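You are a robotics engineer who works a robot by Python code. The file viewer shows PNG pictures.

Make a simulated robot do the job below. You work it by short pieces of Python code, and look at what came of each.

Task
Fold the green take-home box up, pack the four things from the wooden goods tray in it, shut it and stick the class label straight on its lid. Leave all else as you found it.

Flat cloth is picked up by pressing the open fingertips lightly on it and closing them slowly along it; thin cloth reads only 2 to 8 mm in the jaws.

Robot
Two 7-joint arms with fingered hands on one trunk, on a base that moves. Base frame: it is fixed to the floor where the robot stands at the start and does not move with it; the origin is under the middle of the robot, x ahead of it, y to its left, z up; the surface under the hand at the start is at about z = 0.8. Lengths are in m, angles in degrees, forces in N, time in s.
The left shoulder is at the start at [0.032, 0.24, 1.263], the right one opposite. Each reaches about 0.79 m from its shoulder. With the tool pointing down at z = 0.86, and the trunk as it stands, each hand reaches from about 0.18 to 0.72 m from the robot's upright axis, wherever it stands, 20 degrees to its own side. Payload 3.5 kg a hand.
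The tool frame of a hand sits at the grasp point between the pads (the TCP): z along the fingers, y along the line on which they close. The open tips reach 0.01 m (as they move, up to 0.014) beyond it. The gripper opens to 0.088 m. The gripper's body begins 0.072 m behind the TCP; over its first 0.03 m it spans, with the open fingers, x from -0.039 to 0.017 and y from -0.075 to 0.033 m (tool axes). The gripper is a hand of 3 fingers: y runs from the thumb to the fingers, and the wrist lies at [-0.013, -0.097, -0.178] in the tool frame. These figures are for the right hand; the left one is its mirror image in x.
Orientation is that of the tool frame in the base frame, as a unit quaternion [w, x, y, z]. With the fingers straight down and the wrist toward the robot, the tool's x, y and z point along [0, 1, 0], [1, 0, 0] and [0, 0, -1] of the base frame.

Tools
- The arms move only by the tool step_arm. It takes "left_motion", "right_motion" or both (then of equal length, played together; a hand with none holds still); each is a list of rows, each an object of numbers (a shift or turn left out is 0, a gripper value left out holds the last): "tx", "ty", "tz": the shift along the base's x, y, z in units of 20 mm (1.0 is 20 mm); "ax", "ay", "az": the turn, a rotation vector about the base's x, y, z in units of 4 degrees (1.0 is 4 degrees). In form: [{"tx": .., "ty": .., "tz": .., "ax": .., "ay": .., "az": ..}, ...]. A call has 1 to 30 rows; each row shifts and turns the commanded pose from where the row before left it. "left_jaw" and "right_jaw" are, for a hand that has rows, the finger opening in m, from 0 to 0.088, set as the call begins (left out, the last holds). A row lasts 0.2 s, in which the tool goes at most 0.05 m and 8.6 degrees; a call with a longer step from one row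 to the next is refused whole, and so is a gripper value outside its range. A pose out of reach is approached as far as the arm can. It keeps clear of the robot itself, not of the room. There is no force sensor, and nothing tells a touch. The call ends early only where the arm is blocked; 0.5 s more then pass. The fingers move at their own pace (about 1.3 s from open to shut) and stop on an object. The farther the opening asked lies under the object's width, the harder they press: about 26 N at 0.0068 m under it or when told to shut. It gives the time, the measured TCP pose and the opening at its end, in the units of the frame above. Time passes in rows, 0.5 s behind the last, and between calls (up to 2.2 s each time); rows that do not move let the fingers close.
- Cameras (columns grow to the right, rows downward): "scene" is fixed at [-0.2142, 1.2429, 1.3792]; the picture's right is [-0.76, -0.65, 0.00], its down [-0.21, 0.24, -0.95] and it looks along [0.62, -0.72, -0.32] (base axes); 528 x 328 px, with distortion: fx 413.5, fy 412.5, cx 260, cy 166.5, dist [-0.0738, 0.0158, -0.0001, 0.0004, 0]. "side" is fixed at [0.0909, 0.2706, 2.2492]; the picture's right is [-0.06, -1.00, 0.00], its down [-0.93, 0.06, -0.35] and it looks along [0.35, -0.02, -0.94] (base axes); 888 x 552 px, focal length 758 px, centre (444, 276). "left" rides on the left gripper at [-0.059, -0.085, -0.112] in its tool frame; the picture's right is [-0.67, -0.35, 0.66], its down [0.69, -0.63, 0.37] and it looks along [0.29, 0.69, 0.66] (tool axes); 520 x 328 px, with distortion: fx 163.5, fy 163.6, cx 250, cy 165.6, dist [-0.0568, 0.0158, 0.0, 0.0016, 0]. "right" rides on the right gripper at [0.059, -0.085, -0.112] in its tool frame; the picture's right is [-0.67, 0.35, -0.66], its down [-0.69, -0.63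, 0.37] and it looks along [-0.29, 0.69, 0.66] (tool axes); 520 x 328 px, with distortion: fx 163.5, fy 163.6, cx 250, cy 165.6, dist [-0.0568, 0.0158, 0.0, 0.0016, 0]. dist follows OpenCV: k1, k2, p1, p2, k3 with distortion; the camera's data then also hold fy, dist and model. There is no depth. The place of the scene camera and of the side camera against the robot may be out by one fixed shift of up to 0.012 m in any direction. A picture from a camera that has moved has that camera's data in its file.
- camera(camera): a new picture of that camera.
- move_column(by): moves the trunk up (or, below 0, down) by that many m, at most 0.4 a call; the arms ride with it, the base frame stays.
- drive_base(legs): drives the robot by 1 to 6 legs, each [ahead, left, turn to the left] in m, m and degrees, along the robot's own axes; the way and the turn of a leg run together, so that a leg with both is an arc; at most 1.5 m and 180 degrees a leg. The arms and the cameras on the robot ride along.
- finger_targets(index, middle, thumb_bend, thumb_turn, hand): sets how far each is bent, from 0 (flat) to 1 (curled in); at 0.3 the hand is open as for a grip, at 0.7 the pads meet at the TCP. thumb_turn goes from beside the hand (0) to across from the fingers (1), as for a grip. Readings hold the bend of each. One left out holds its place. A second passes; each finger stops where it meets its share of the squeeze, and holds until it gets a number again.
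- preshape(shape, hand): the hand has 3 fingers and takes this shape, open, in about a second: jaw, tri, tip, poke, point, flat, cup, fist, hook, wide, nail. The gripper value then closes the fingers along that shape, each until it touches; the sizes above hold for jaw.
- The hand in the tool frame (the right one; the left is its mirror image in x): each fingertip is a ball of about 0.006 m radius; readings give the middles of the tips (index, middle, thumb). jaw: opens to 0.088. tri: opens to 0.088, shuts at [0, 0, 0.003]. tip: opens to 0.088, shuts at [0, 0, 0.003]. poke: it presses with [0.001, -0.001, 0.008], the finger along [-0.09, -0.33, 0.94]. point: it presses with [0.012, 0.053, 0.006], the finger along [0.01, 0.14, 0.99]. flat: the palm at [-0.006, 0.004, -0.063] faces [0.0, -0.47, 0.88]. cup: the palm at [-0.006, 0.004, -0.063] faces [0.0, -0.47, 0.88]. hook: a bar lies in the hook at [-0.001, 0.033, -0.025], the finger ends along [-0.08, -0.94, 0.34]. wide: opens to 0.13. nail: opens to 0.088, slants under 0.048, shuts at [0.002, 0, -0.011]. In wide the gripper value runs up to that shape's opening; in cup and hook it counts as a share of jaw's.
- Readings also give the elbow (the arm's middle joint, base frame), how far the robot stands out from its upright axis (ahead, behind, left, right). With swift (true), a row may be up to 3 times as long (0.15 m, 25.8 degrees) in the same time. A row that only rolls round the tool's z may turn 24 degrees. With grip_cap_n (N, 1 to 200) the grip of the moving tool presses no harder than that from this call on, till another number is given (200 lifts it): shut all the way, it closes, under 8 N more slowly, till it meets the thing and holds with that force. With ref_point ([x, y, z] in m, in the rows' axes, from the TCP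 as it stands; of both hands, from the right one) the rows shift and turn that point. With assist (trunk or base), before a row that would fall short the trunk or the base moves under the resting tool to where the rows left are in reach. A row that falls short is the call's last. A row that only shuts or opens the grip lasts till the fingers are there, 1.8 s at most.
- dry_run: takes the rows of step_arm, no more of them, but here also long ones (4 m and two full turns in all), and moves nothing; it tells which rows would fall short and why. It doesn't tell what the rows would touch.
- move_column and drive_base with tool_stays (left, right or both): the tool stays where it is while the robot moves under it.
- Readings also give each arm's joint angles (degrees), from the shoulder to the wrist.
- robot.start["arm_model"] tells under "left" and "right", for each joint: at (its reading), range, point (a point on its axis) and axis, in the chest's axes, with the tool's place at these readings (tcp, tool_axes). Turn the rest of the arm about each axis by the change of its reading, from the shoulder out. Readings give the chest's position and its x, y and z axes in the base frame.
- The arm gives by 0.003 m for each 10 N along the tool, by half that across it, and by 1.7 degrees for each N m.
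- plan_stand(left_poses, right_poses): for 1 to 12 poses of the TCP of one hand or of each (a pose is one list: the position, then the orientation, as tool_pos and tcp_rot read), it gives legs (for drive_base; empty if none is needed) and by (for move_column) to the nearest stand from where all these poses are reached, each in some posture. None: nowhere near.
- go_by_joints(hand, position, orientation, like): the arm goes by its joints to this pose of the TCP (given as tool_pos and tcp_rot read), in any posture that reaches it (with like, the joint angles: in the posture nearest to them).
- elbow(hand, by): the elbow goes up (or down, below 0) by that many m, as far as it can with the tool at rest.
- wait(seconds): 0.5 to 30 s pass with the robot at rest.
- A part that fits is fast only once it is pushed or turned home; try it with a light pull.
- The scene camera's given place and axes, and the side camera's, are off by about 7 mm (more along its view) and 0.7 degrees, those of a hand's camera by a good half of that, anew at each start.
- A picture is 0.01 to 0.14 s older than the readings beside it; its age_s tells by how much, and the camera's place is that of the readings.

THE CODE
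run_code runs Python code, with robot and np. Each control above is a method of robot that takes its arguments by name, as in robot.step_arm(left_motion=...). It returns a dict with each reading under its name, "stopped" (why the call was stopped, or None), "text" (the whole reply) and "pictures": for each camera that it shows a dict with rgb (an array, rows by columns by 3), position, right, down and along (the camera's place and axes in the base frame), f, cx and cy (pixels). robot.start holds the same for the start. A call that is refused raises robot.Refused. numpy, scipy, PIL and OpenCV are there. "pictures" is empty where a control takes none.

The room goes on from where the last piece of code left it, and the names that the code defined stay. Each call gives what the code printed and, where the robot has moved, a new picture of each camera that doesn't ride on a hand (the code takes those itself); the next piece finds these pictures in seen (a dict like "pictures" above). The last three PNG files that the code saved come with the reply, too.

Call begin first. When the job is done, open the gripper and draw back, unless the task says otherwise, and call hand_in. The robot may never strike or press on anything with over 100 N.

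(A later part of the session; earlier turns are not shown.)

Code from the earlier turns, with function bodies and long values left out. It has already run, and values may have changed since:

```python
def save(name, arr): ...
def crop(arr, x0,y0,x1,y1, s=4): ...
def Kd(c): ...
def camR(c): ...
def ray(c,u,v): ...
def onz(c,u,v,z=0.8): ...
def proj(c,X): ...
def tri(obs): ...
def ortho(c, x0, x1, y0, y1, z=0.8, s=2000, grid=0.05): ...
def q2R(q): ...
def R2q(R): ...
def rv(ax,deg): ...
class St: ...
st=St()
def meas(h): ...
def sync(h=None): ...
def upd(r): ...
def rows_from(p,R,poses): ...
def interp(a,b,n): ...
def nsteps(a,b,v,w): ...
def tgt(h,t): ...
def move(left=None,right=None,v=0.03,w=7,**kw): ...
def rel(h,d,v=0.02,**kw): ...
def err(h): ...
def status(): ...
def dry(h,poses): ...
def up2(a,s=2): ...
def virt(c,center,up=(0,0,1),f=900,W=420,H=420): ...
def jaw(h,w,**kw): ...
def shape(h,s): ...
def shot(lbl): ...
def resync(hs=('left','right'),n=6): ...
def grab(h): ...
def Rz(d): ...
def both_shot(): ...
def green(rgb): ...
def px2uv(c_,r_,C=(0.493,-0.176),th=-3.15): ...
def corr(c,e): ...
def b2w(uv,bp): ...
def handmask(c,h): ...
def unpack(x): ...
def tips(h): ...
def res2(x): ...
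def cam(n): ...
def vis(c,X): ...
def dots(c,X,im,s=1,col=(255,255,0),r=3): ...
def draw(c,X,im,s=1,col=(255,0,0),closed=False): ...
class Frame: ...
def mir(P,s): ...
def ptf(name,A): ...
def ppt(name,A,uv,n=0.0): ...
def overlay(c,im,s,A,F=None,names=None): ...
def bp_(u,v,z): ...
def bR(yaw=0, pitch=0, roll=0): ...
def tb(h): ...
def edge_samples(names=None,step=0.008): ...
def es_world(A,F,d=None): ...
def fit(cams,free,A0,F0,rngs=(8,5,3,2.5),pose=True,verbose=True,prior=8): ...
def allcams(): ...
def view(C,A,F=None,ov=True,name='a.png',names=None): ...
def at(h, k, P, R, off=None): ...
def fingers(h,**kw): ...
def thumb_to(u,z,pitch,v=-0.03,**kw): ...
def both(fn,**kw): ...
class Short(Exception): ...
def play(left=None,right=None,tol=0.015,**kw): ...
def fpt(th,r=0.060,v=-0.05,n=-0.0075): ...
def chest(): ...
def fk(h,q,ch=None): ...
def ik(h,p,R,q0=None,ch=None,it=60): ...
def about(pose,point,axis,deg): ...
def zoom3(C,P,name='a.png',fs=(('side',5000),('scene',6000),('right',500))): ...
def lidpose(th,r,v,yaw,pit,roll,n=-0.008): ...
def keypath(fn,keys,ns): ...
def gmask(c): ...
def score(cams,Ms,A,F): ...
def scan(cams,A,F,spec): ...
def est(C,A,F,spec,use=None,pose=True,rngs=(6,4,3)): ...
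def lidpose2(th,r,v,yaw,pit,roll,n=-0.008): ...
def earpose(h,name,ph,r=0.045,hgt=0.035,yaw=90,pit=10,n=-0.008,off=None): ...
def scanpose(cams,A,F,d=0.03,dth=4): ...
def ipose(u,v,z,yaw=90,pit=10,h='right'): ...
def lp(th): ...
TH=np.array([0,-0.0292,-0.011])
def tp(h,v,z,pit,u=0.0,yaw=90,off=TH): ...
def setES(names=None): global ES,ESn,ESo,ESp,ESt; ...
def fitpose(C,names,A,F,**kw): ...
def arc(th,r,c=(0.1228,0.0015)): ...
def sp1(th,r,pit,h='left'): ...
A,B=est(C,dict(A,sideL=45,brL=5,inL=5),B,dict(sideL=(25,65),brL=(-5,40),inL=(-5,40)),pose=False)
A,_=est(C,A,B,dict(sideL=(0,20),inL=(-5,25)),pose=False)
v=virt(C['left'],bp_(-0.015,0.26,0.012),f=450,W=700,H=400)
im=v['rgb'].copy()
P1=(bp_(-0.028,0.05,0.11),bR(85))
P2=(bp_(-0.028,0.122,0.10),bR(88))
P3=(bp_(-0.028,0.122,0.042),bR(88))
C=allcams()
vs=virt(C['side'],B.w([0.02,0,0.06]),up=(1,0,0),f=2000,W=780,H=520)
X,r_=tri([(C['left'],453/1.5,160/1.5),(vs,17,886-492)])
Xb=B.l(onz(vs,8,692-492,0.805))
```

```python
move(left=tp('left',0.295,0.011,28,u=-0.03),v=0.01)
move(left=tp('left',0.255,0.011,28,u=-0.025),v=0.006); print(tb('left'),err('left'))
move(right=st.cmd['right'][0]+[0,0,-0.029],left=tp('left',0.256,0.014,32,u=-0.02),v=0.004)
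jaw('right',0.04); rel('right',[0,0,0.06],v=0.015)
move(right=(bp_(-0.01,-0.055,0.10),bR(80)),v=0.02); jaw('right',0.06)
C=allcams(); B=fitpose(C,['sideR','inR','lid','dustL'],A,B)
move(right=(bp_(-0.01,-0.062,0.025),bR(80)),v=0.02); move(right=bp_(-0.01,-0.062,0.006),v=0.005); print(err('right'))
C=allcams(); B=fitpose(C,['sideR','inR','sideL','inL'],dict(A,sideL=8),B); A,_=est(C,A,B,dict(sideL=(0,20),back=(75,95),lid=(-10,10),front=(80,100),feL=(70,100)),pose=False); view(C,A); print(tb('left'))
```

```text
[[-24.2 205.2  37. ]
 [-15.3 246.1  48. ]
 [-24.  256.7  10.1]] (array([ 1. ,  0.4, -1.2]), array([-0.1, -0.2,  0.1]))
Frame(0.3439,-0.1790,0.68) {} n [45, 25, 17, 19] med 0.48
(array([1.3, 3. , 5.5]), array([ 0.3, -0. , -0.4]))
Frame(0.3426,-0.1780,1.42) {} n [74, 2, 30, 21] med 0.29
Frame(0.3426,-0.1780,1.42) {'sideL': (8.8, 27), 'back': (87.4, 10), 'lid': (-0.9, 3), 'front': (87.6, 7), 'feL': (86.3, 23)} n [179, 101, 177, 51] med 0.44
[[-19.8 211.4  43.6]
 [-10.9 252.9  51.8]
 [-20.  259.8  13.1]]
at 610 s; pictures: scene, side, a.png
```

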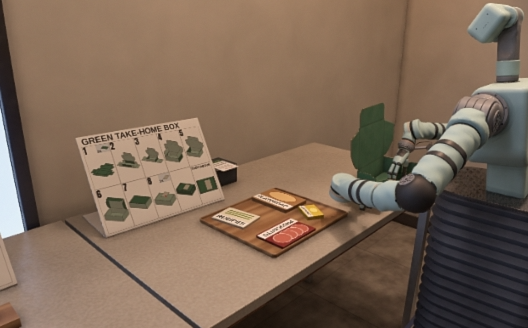

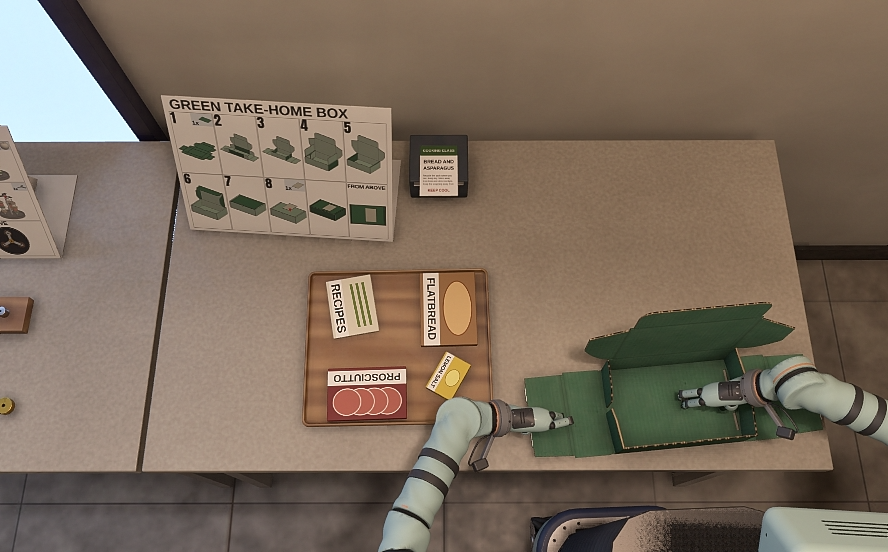

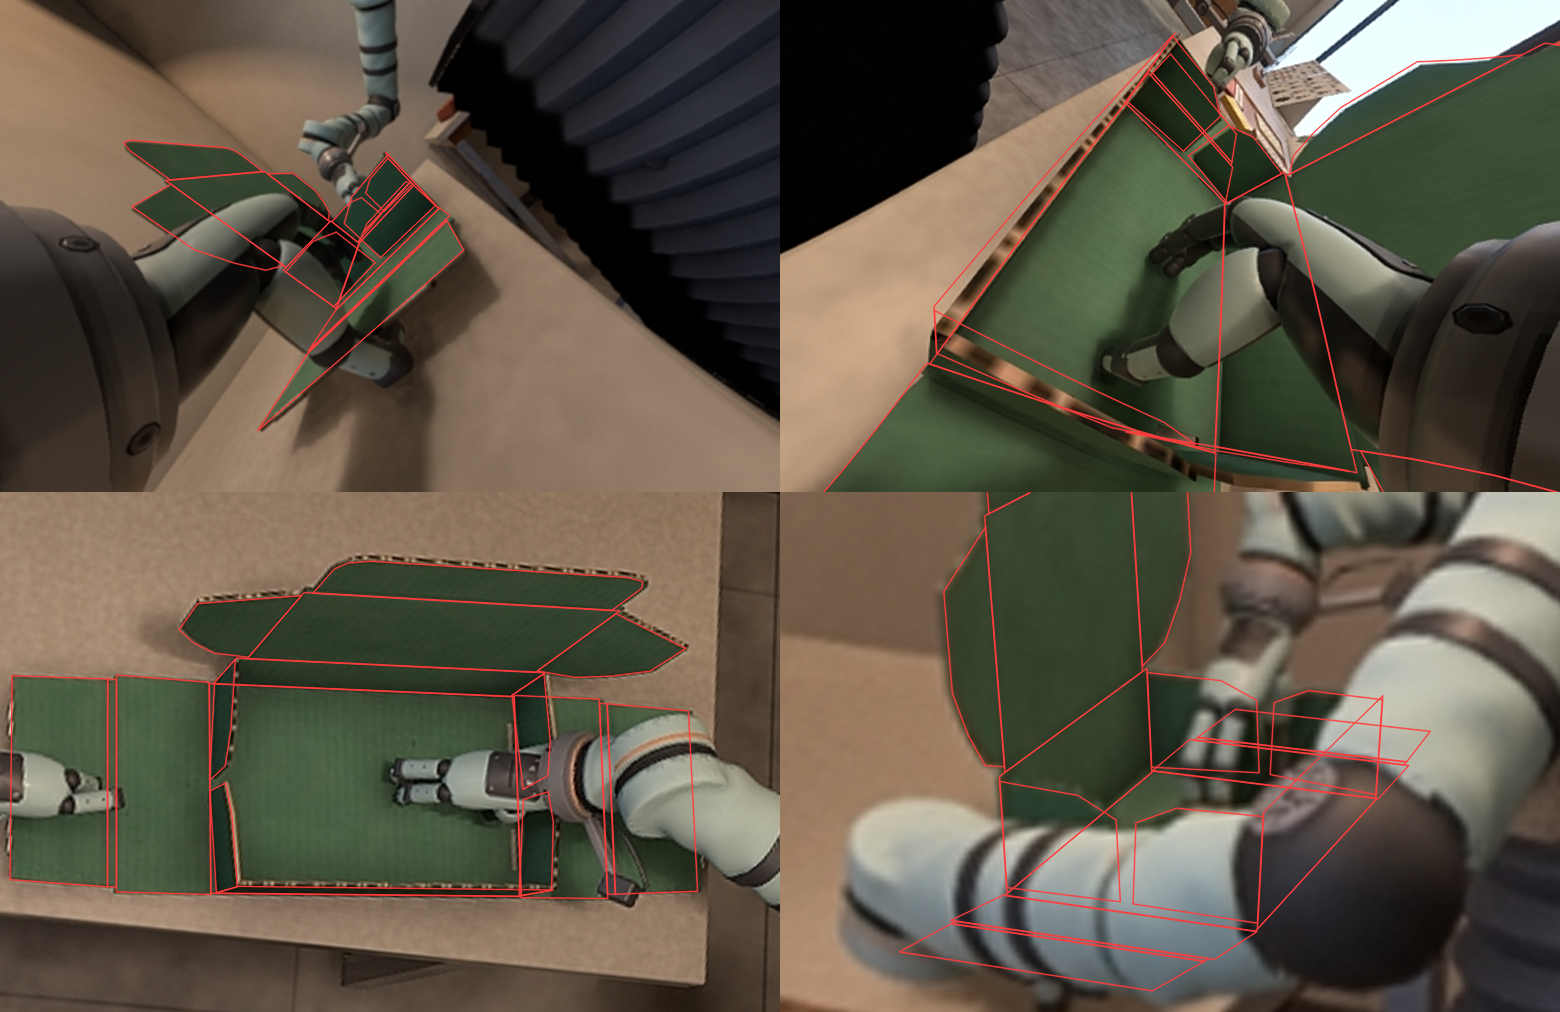

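```python
def sp1(th,r,pit,u=-0.015,h='left'): return tp(h,*arc(th,r),pit,u=u)
play(left=keypath(sp1,[(5,0.136,32),(30,0.135,27),(58,0.133,18)],[8,9]))
C=allcams(); A,_=est(C,dict(A,sideL=55,brL=0,inL=5),B,dict(sideL=(40,70),inL=(-5,40)),pose=False); view(C,A); print(tb('left'))
```

```text
Frame(0.3426,-0.1780,1.42) {'sideL': (51.1, 52), 'inL': (23.6, 63)} n [158, 168, 217, 51] med 0.76
[[-15.  141.5 130.8]
 [ -5.9 179.8 148.8]
 [-15.8 194.6 113.5]]
at 614 s; pictures: scene, side, a.png
```

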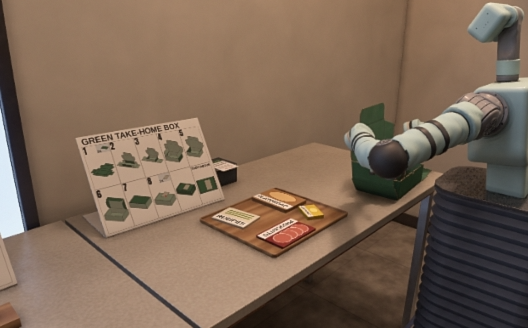

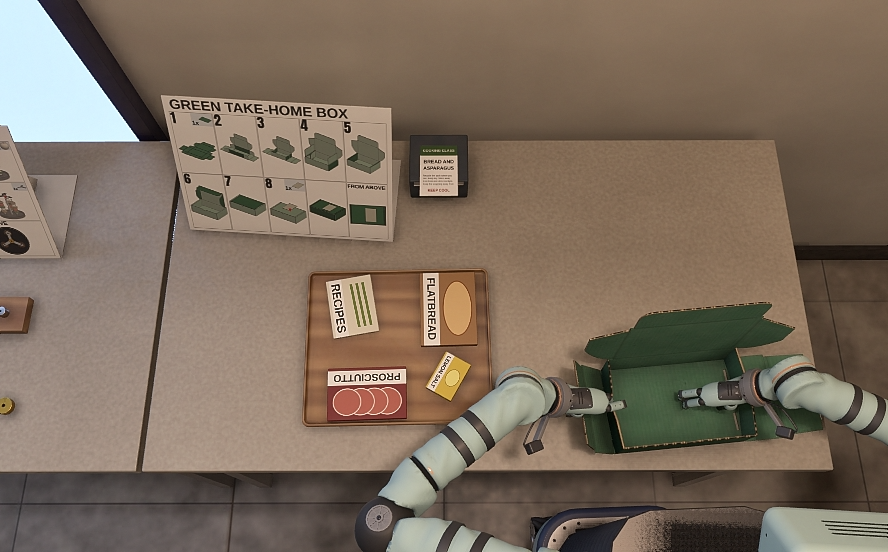

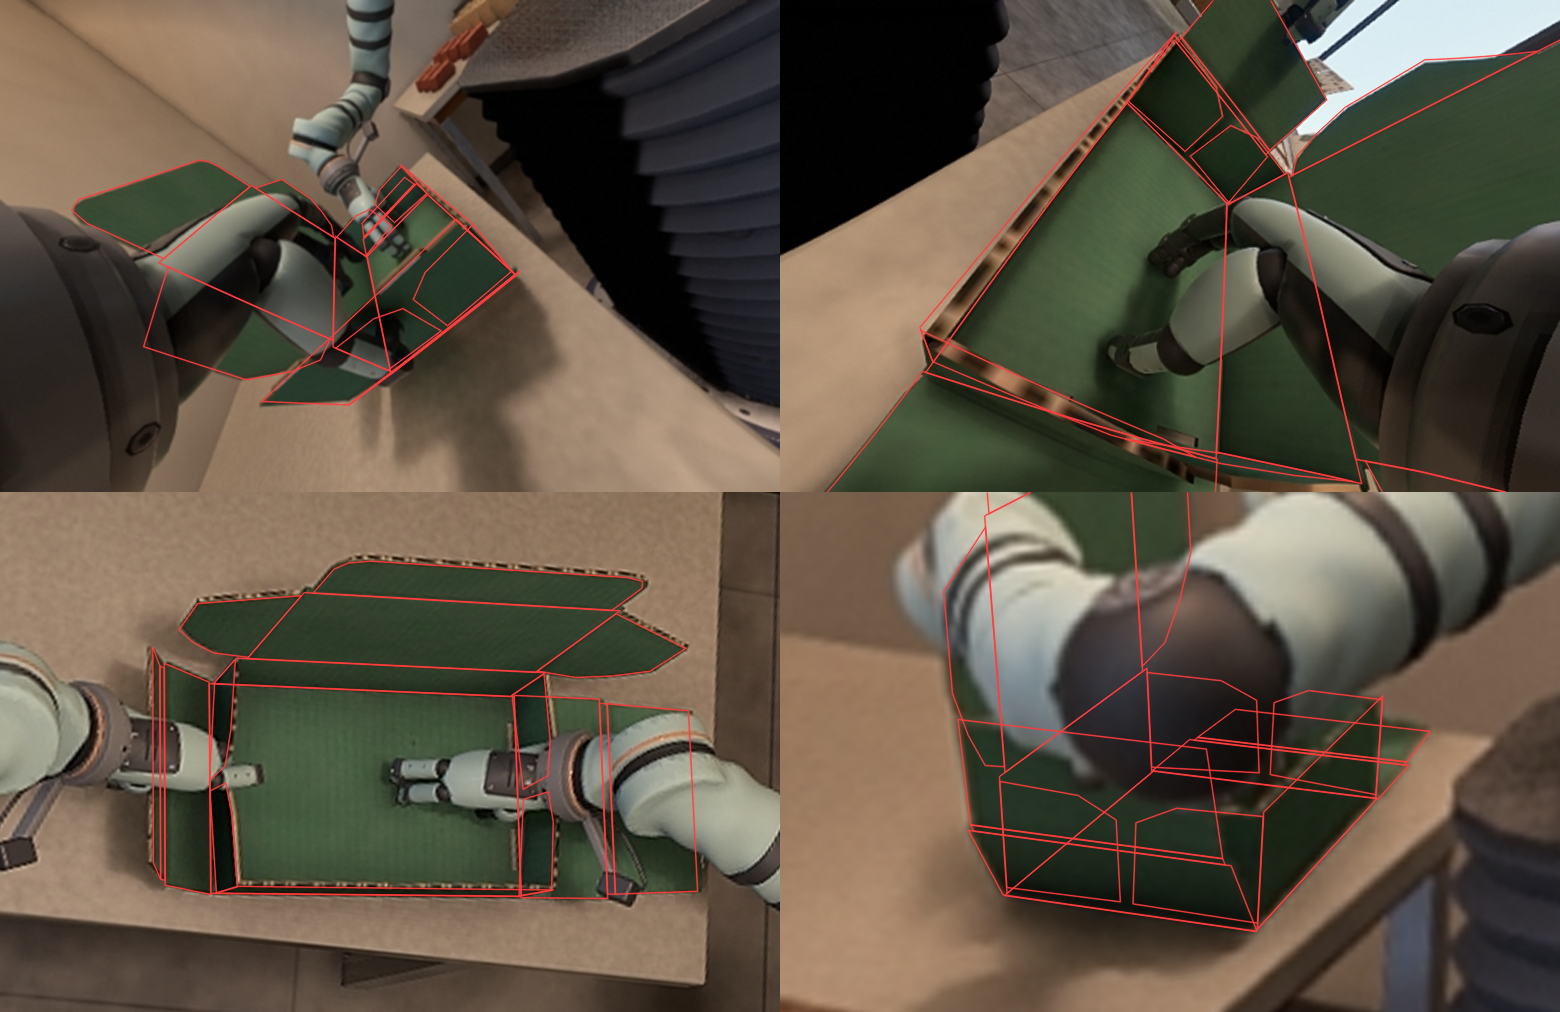

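```python
def chain(h,th,ps,r,pit,n=-0.0075,u=-0.012,off=TH,k=2):
    s=1 if h=='left' else -1; N='L' if s>0 else 'R'
    P=ppt('in'+N,{'side'+N:th,'br'+N:ps/2,'in'+N:ps/2},[u,s*(0.2025+r)],n)[0]
    return at(h,k,B.w(P),bR(-s*90,pit),off)
def estside(C,N,A,lo,hi):
    cams=list(C.values()); setES(['side'+N,'in'+N]); Ms=[gmask(c) for c in cams]; best=None
    try:
        for th in np.arange(lo[0],hi[0]+.1,4):
            for ps in np.arange(lo[1],hi[1]+.1,5):
                A2=dict(A,**{'side'+N:th,'br'+N:ps/2,'in'+N:ps/2}); s=score(cams,Ms,A2,B)
                if best is None or s>best[0]: best=(s,A2)
        A2,_=fit(cams,['side'+N,'in'+N],best[1],B,rngs=(4,3),pose=False)
    finally: setES()
    print('side',round(A2['side'+N],1),'top',round(A2['br'+N]+A2['in'+N],1)); return A2
fn=lambda *a: chain('left',*a)
play(left=keypath(fn,[(51,24,0.055,18),(75,30,0.055,10),(90,42,0.055,5),(90,80,0.055,-5)],[8,6,8]))
C=allcams(); A=estside(C,'L',A,(70,55),(98,105)); view(C,A); print(tb('left'),err('left'))
```

```text
Frame(0.3426,-0.1780,1.42) {'sideL': (96.4, 58), 'inL': (31.9, 19)} n [18, 39, 9, 11] med 0.58
side 96.4 top 69.4
[[-10.5  10.5  92.1]
 [ -1.5  39.  123.4]
 [-10.4  66.6  96.6]] (array([ 1.6,  1.8, -0.1]), array([-0.4,  0. ,  0.1]))
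at 619 s; pictures: scene, side, a.png
```

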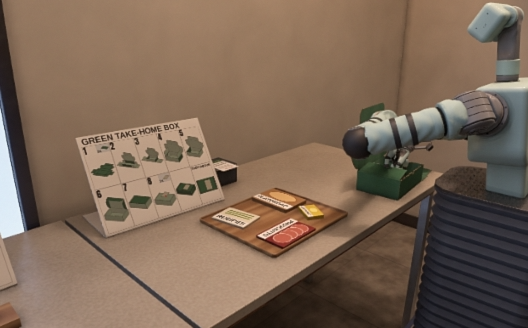

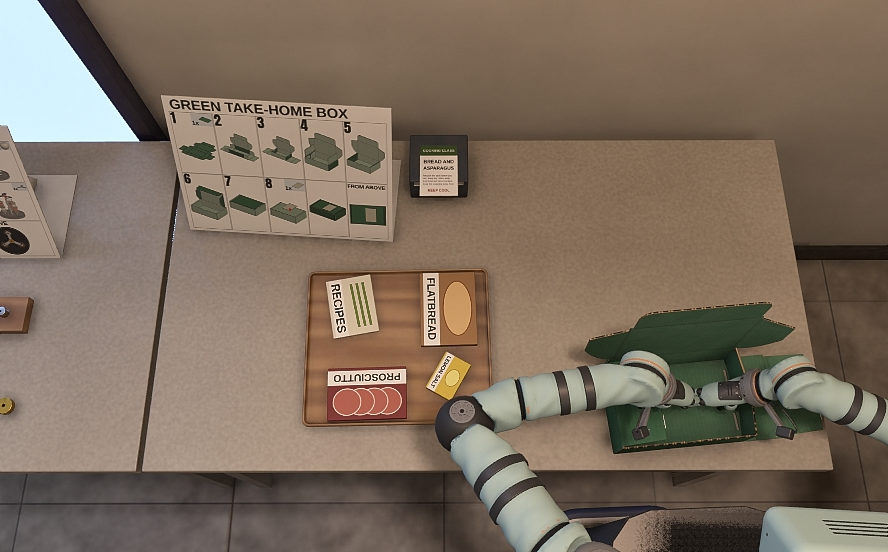

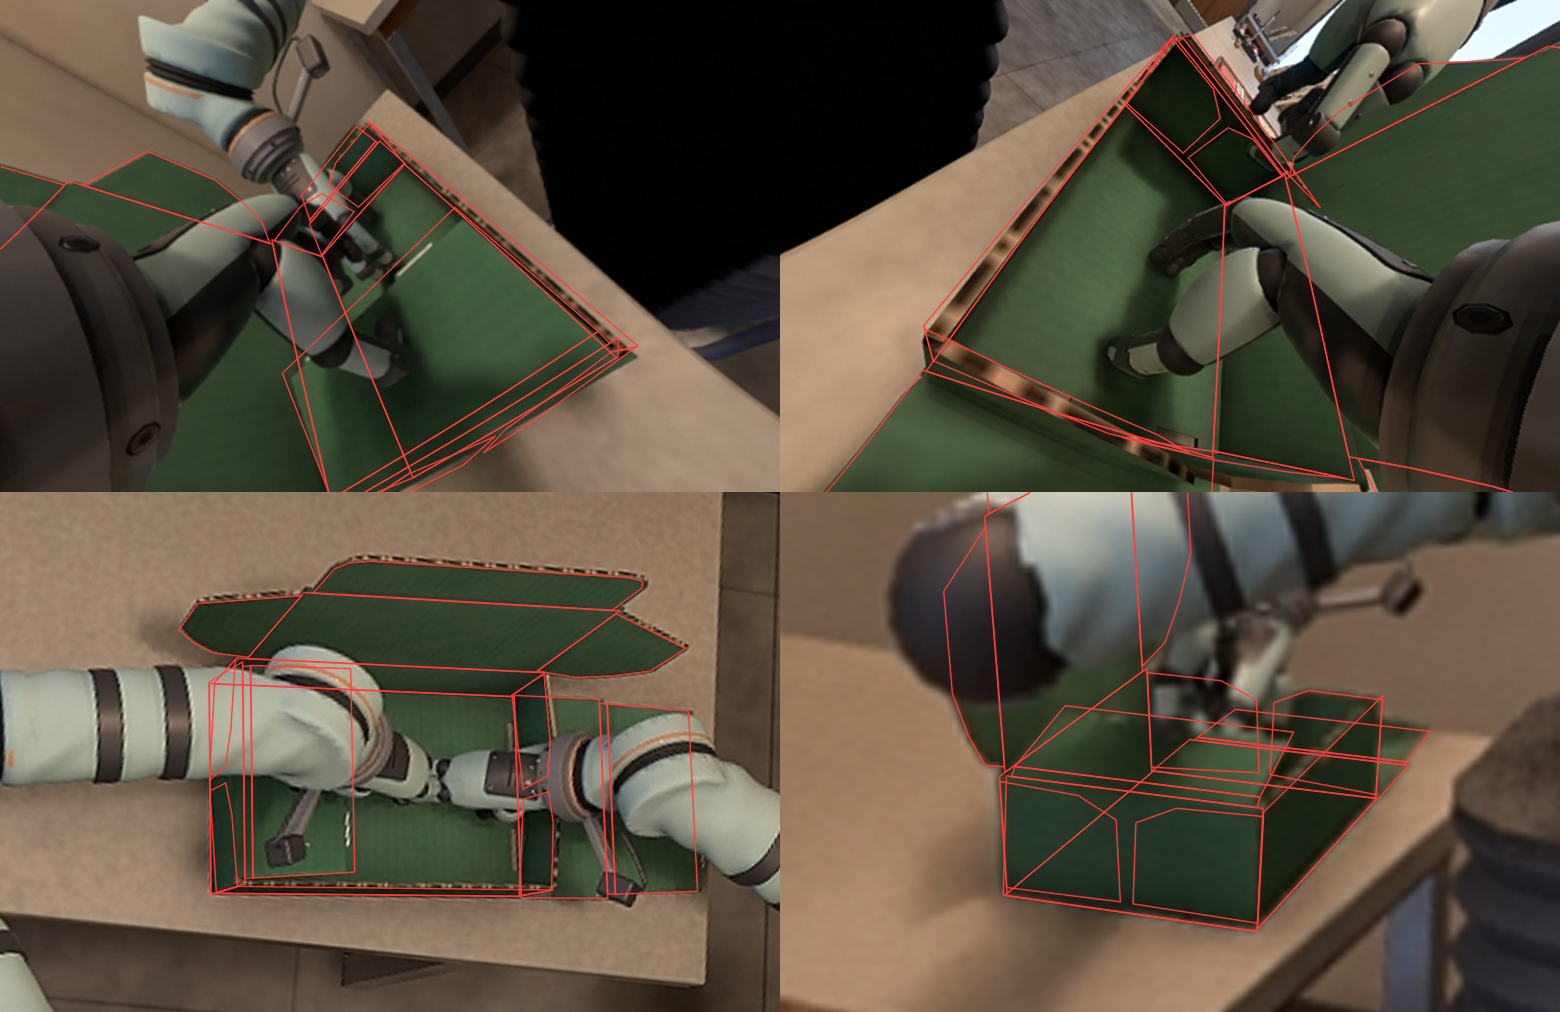

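```python
play(left=keypath(fn,[(90,80,0.055,-5),(92,105,0.055,-8),(92,130,0.056,-12)],[7,7]))
C=allcams(); A=estside(C,'L',A,(66,100),(98,160)); view(C,A); print(tb('left'),err('left'))
```

```text
Frame(0.3426,-0.1780,1.42) {'sideL': (86.1, 62), 'inL': (74.9, 39)} n [26, 37, 8, 30] med 0.54
side 86.1 top 149.9
[[-13.3  13.8  33.6]
 [ -4.1  38.   68.3]
 [-12.5  70.4  44.8]] (array([-1. ,  2.3, -0. ]), array([ 0.1,  0.1, -0.3]))
at 623 s; pictures: scene, side, a.png
```

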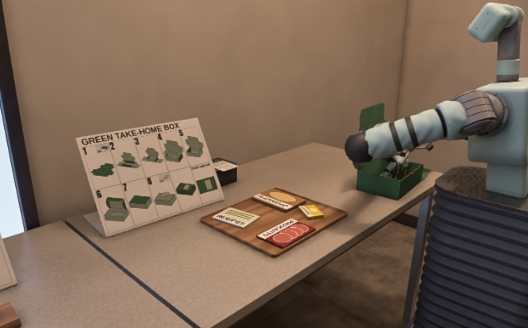

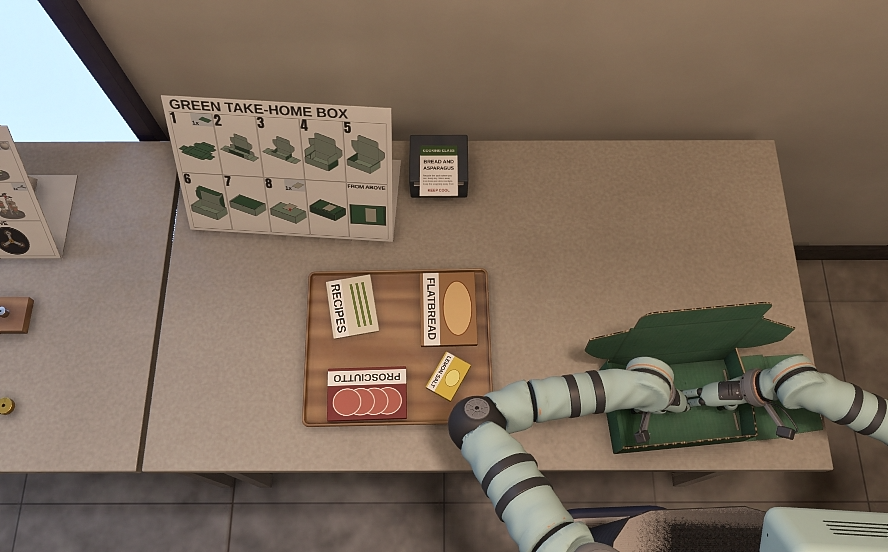

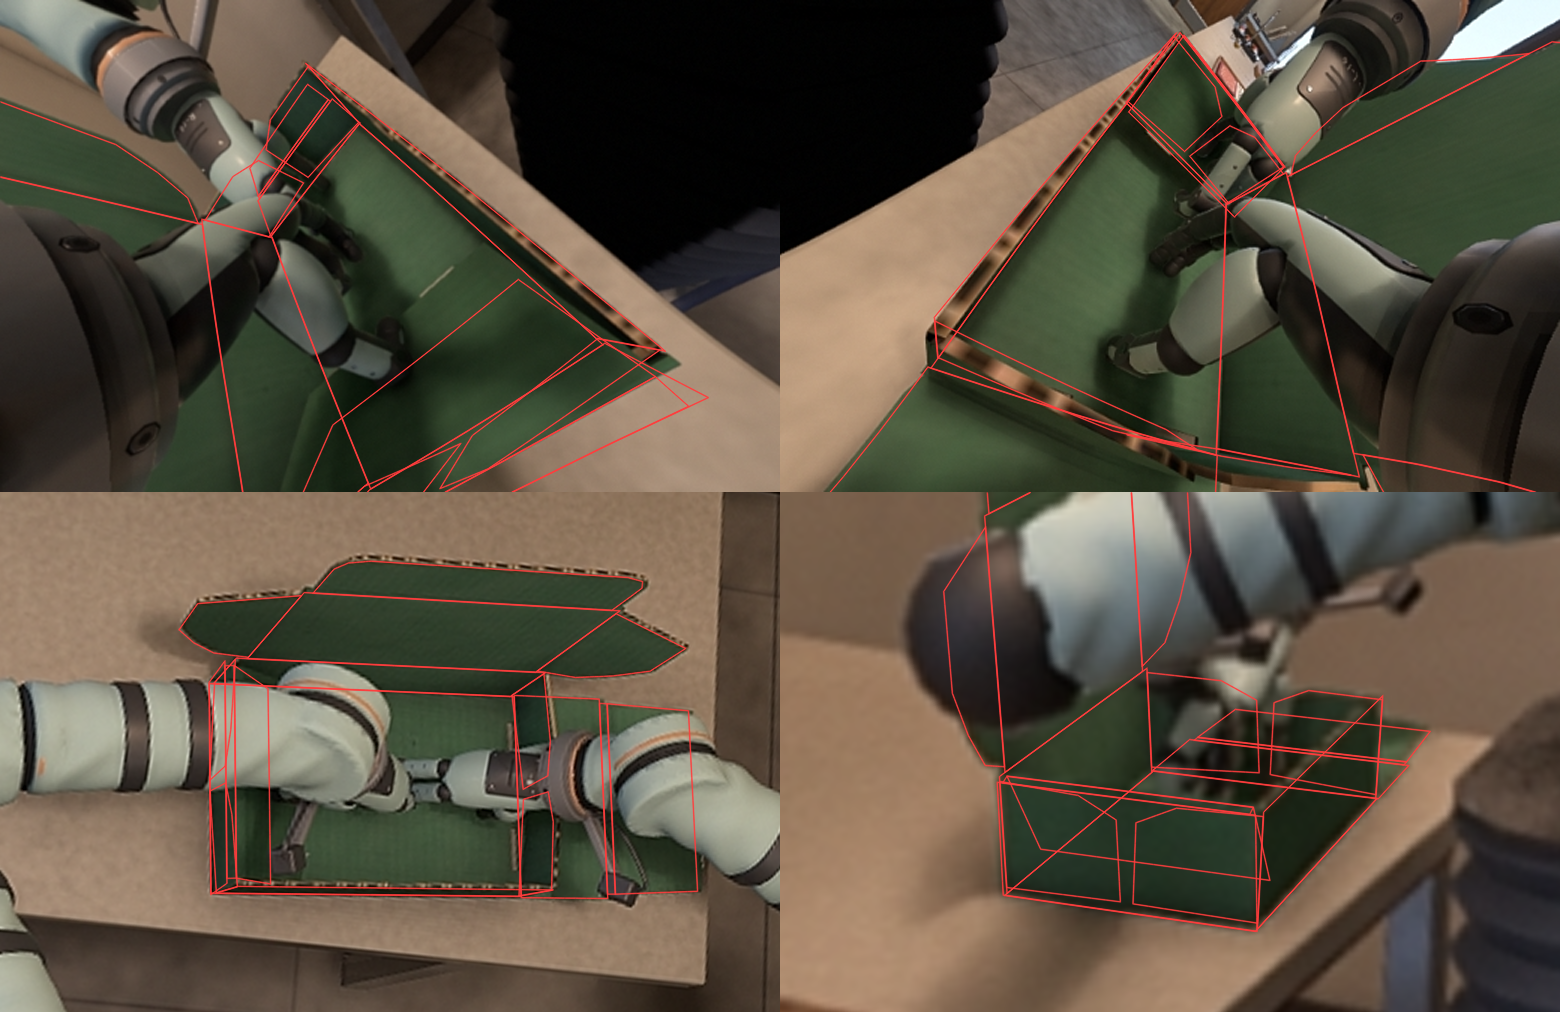

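```python
move(left=tp('left',0.072,0.033,-10,u=-0.012),v=0.003); upd(robot.wait(seconds=1.5))
c1=cam('left')
play(left=keypath(fn,[(92,132,0.052,-10),(92,105,0.05,-8),(88,75,0.048,0),(75,60,0.048,8)],[5,6,5]))
move(left=tp('left',0.19,0.16,20,u=-0.012),v=0.015); move(left=tp('left',0.25,0.11,25,u=-0.012),v=0.02)
C=allcams(); A=estside(C,'L',A,(50,70),(94,140)); view(C,A); save('b.png',up2(c1['rgb'],1.5))
```

```text
Frame(0.3426,-0.1780,1.42) {'sideL': (67.8, 66), 'inL': (59.3, 31)} n [31, 38, 17, 11] med 0.96
side 67.8 top 121.8
at 632 s; pictures: scene, side, a.png, b.png
```

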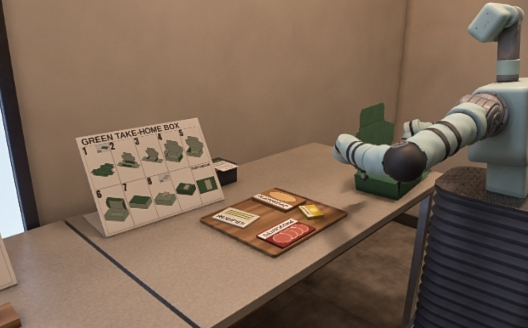

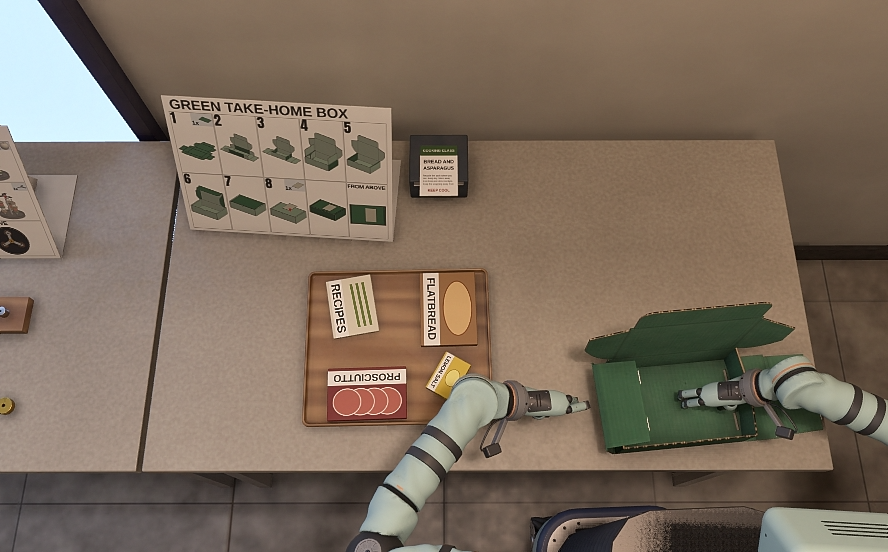

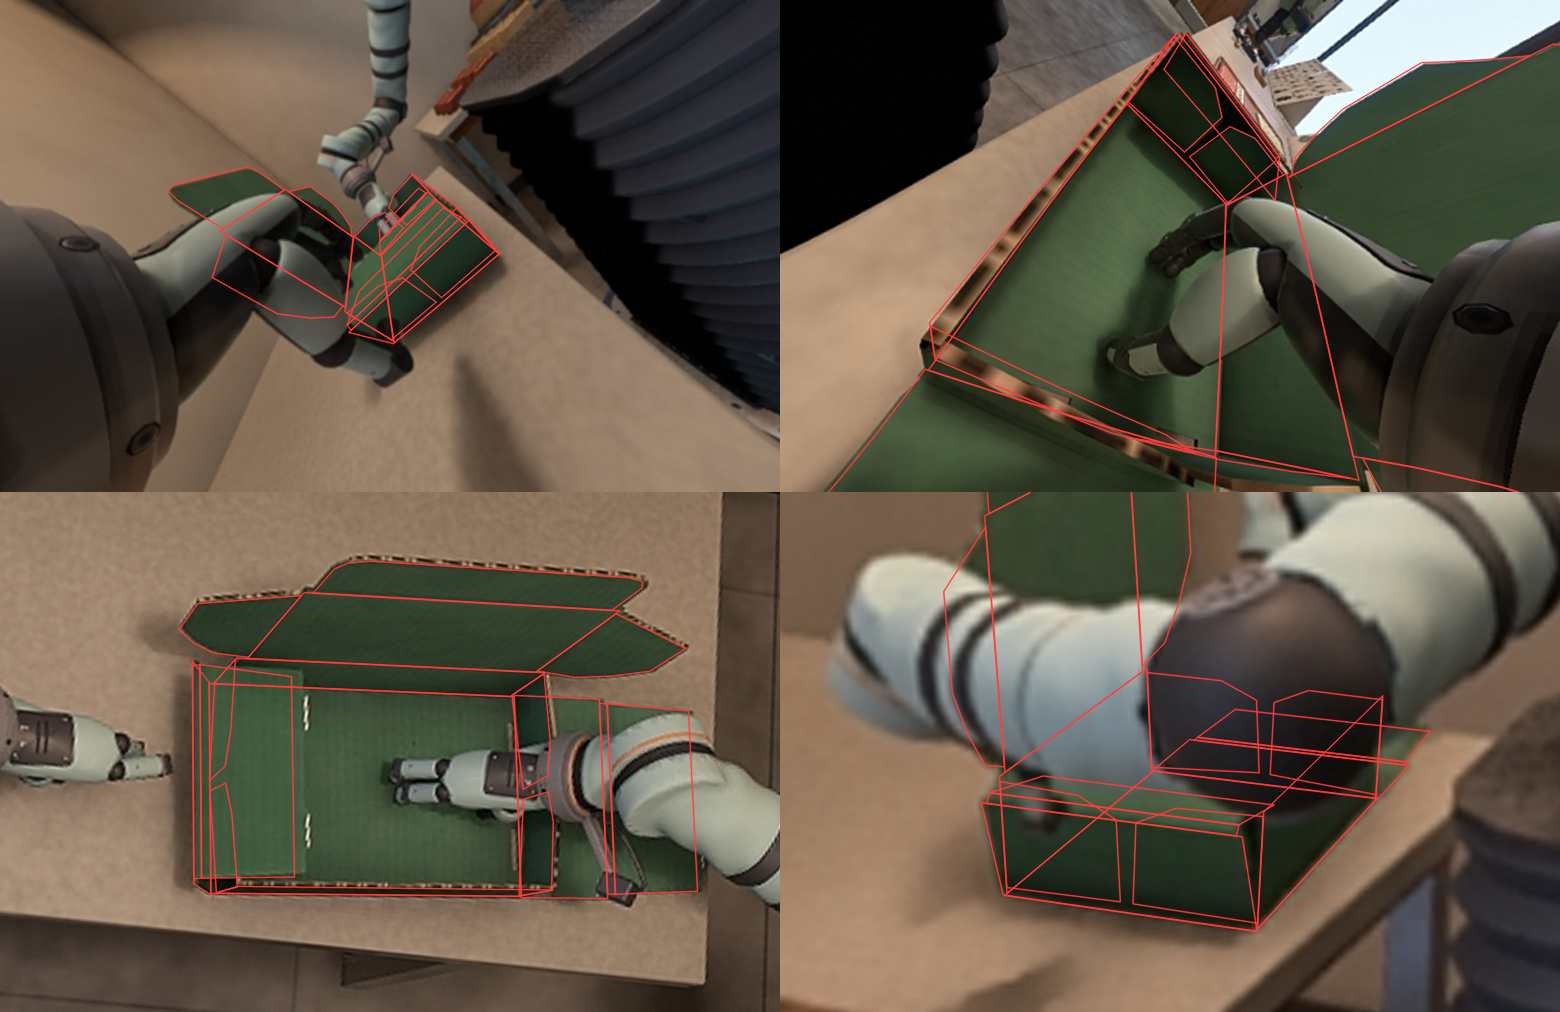

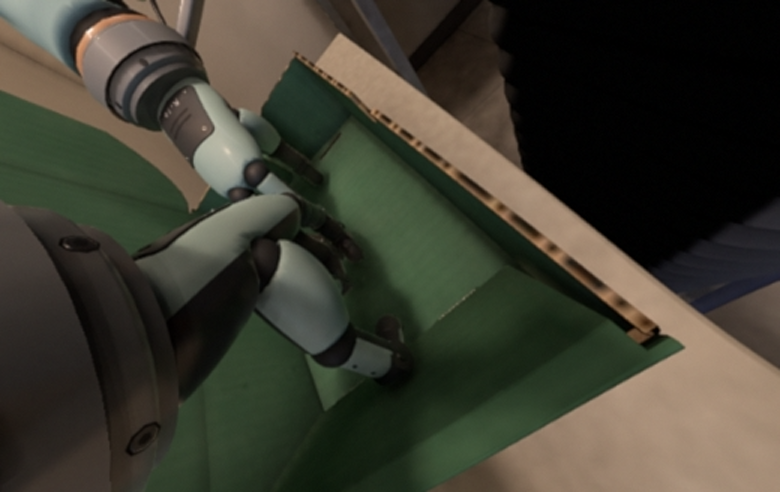

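```python
shape('left','jaw'); upd(robot.wait(seconds=0.5))
def pinchpose(h,w,pit,tv=0.1305,tz=0.038,u=-0.003): return tp(h,tv,tz,pit,u=u,off=[0,-(w/2+0.006),0.002])
move(left=pinchpose('left',0.088,34,0.175,0.07),v=0.015)
move(left=pinchpose('left',0.088,34,0.16,0.038),v=0.01)
move(left=pinchpose('left',0.088,34),v=0.004); print(tb('left'),err('left'))
ims=[up2(cam('left')['rgb'],1)]
for w,pit in[(0.076,33),(0.066,32),(0.058,28),(0.052,22),(0.046,15),(0.040,9)]:
    move(left=pinchpose('left',w,pit),v=0.004,w=3,left_jaw=w,grip_cap_n=15)
    print(w,st.last['left_opening'],tb('left')[[0,2]].ravel(),err('left')[0])
    if w in(0.058,0.046,0.04,0.066): ims.append(cam('left')['rgb'])
ims.append(cam('right')['rgb'])
save('a.png',np.vstack([np.hstack(ims[:3]),np.hstack(ims[3:])]))
```

```text
[[ -8.8  49.7  91.1]
 [  4.5  47.8  90.7]
 [ -3.7 134.4  35.8]] (array([-1. ,  1.4, -1.8]), array([ 0.5,  0.1, -0.3]))
0.076 0.0765 [ -7.8  63.7  77.1  -2.6 124.6  40.3] [ 0.2  1.7 -1. ]
0.066 0.0686 [ -7.6  65.7  76.1  -2.8 130.8  36.3] [ 0.4  1.4 -0.9]
0.058 0.0562 [ -8.3  71.6  67.1  -3.4 129.7  37.5] [-0.4  1.6 -0.7]
0.052 0.0463 [ -9.7  74.8  57.6  -4.6 127.6  37.2] [-2.1  1.2 -1.7]
0.046 0.0455 [ -8.   74.6  51.4  -2.2 130.6  36.5] [ 0.2  0.3 -0.8]
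0.04 0.0396 [ -9.2  78.8  45.7  -4.3 130.3  38.2] [-1.3 -0.2  0.5]
at 645 s; pictures: scene, side, a.png
```

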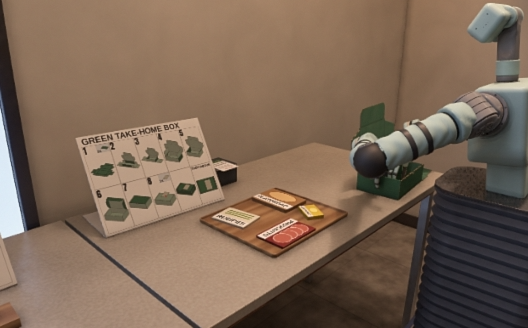

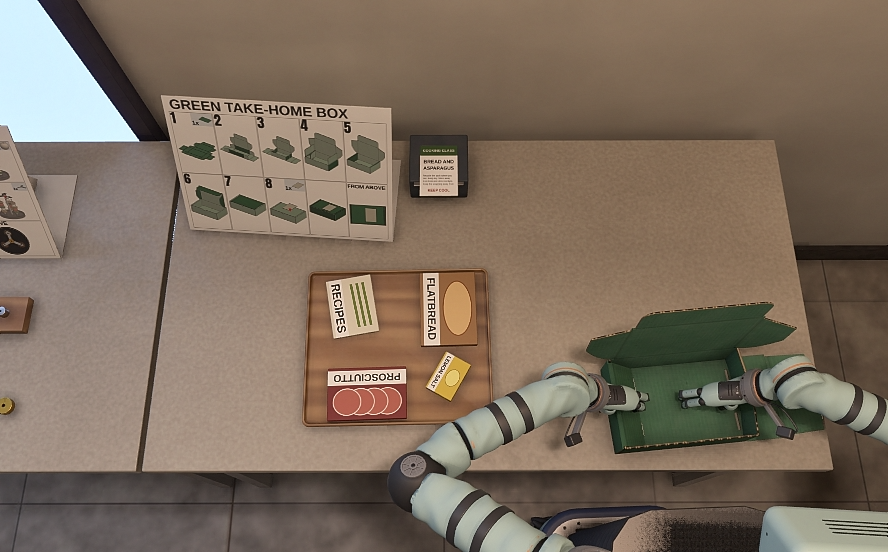

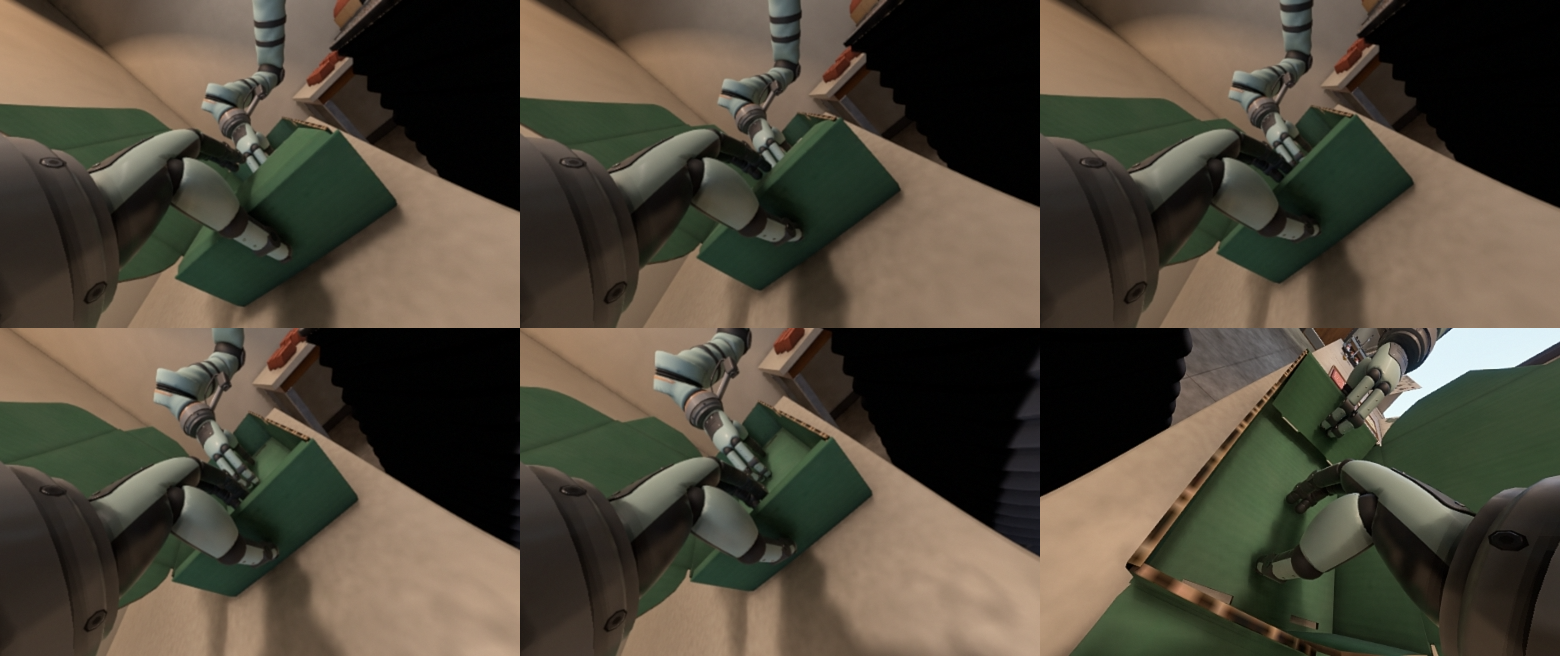

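```python
ims=[]
def rview(): return virt(cam('right'),bp_(-0.02,0.11,0.03),f=650,W=520,H=330)['rgb']
for w,pit,tz in[(0.033,3,0.035),(0.026,0,0.032),(0.019,0,0.030),(0.013,0,0.029),(0.007,0,0.029),(0.0,0,0.029)]:
    move(left=pinchpose('left',max(w,0.008),pit,tz=tz),v=0.004,w=3,left_jaw=w,grip_cap_n=26)
    print(w,st.last['left_opening'],tb('left')[[0,2]].ravel(),err('left')[0]); ims.append(rview())
save('a.png',np.vstack([np.hstack(ims[:3]),np.hstack(ims[3:])]))
```

```text
0.033 0.0316 [ -8.4  87.3  37.   -3.9 126.6  35.2] [-0.6  0.1  0.1]
0.026 0.0248 [ -8.8  95.8  31.1  -2.9 125.8  33. ] [-0.1  0.5  0.2]
0.019 0.0229 [-10.1  96.6  30.2  -3.8 125.1  32.2] [-0.9 -2.   1.5]
0.013 0.0219 [ -9.3  96.4  31.8  -3.7 126.1  33.2] [-0.6 -4.5  3.2]
0.007 0.0219 [ -8.2  97.4  32.2  -2.2 125.7  34.2] [ 0.4 -5.9  3.6]
0.0 0.0219 [ -8.4  97.6  32.2  -2.3 125.8  34.2] [ 0.3 -5.8  3.6]
at 649 s; pictures: scene, side, a.png
```

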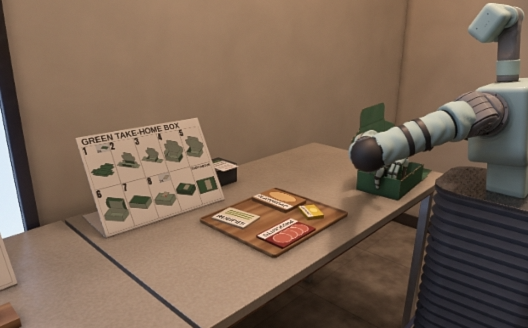

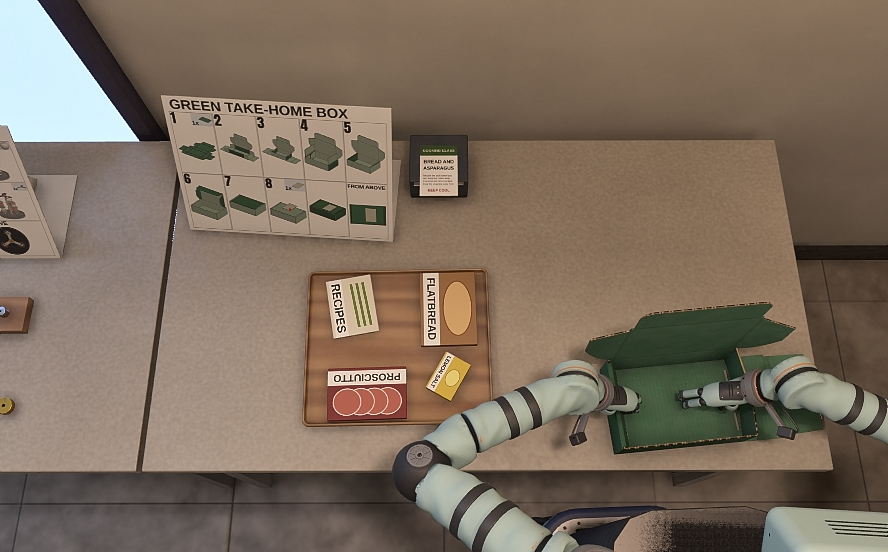

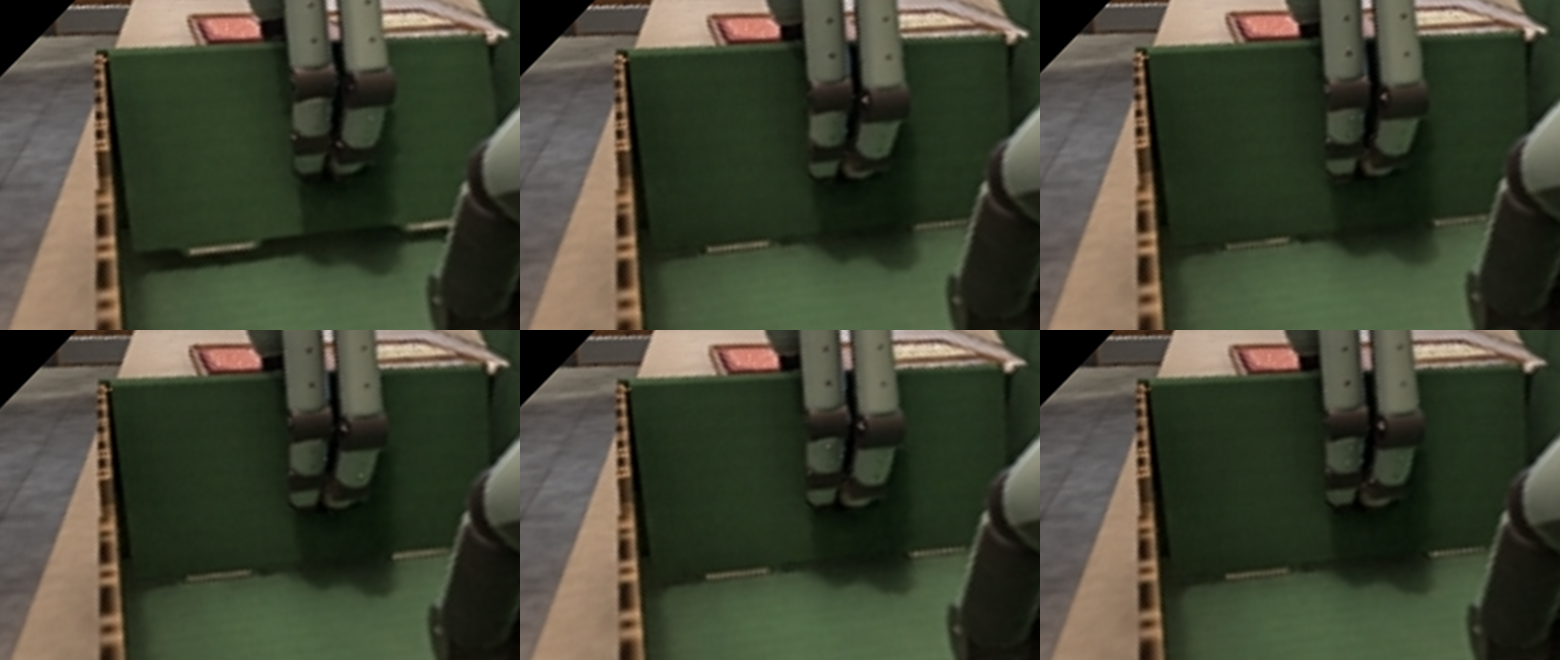

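```python
move(left=st.cmd['left'][0]+B.R@np.array([0,-0.004,0.004]),v=0.003); print(err('left'),tb('left'),st.last['left_opening'])
C=allcams(); B=fitpose(C,['sideR','inR'],A,B)
A.update(sideL=92,brL=80,inL=86)
v1=virt(C['right'],bp_(-0.02,0.11,0.035),f=900,W=760,H=480); v2=virt(C['left'],bp_(-0.03,0.12,0.035),f=420,W=760,H=480)
o=[]
for v in(v1,v2):
    im=v['rgb'].copy(); overlay(v,im,1,A,names=['sideL','inL','brL','front']); dots(v,tips('left'),im); o.append(im)
    for s in(1,-1): draw(v,B.w([[s*0.025,0.1137,0.0025],[s*0.058,0.1137,0.0025],[s*0.058,0.1192,0.0025],[s*0.025,0.1192,0.0025]]),im,1,(0,255,255),True)
save('a.png',np.hstack(o))
```

```text
(array([-0.7, -2.1,  0.6]), array([-0.3,  0.1, -0. ])) [[ -9.5  97.4  33.1]
 [  5.   96.7  31.9]
 [ -3.2 125.5  35.3]] 0.0218
Frame(0.3414,-0.1781,1.70) {} n [22, 13, 0, 9] med 0.19
at 650 s; pictures: scene, side, a.png
```

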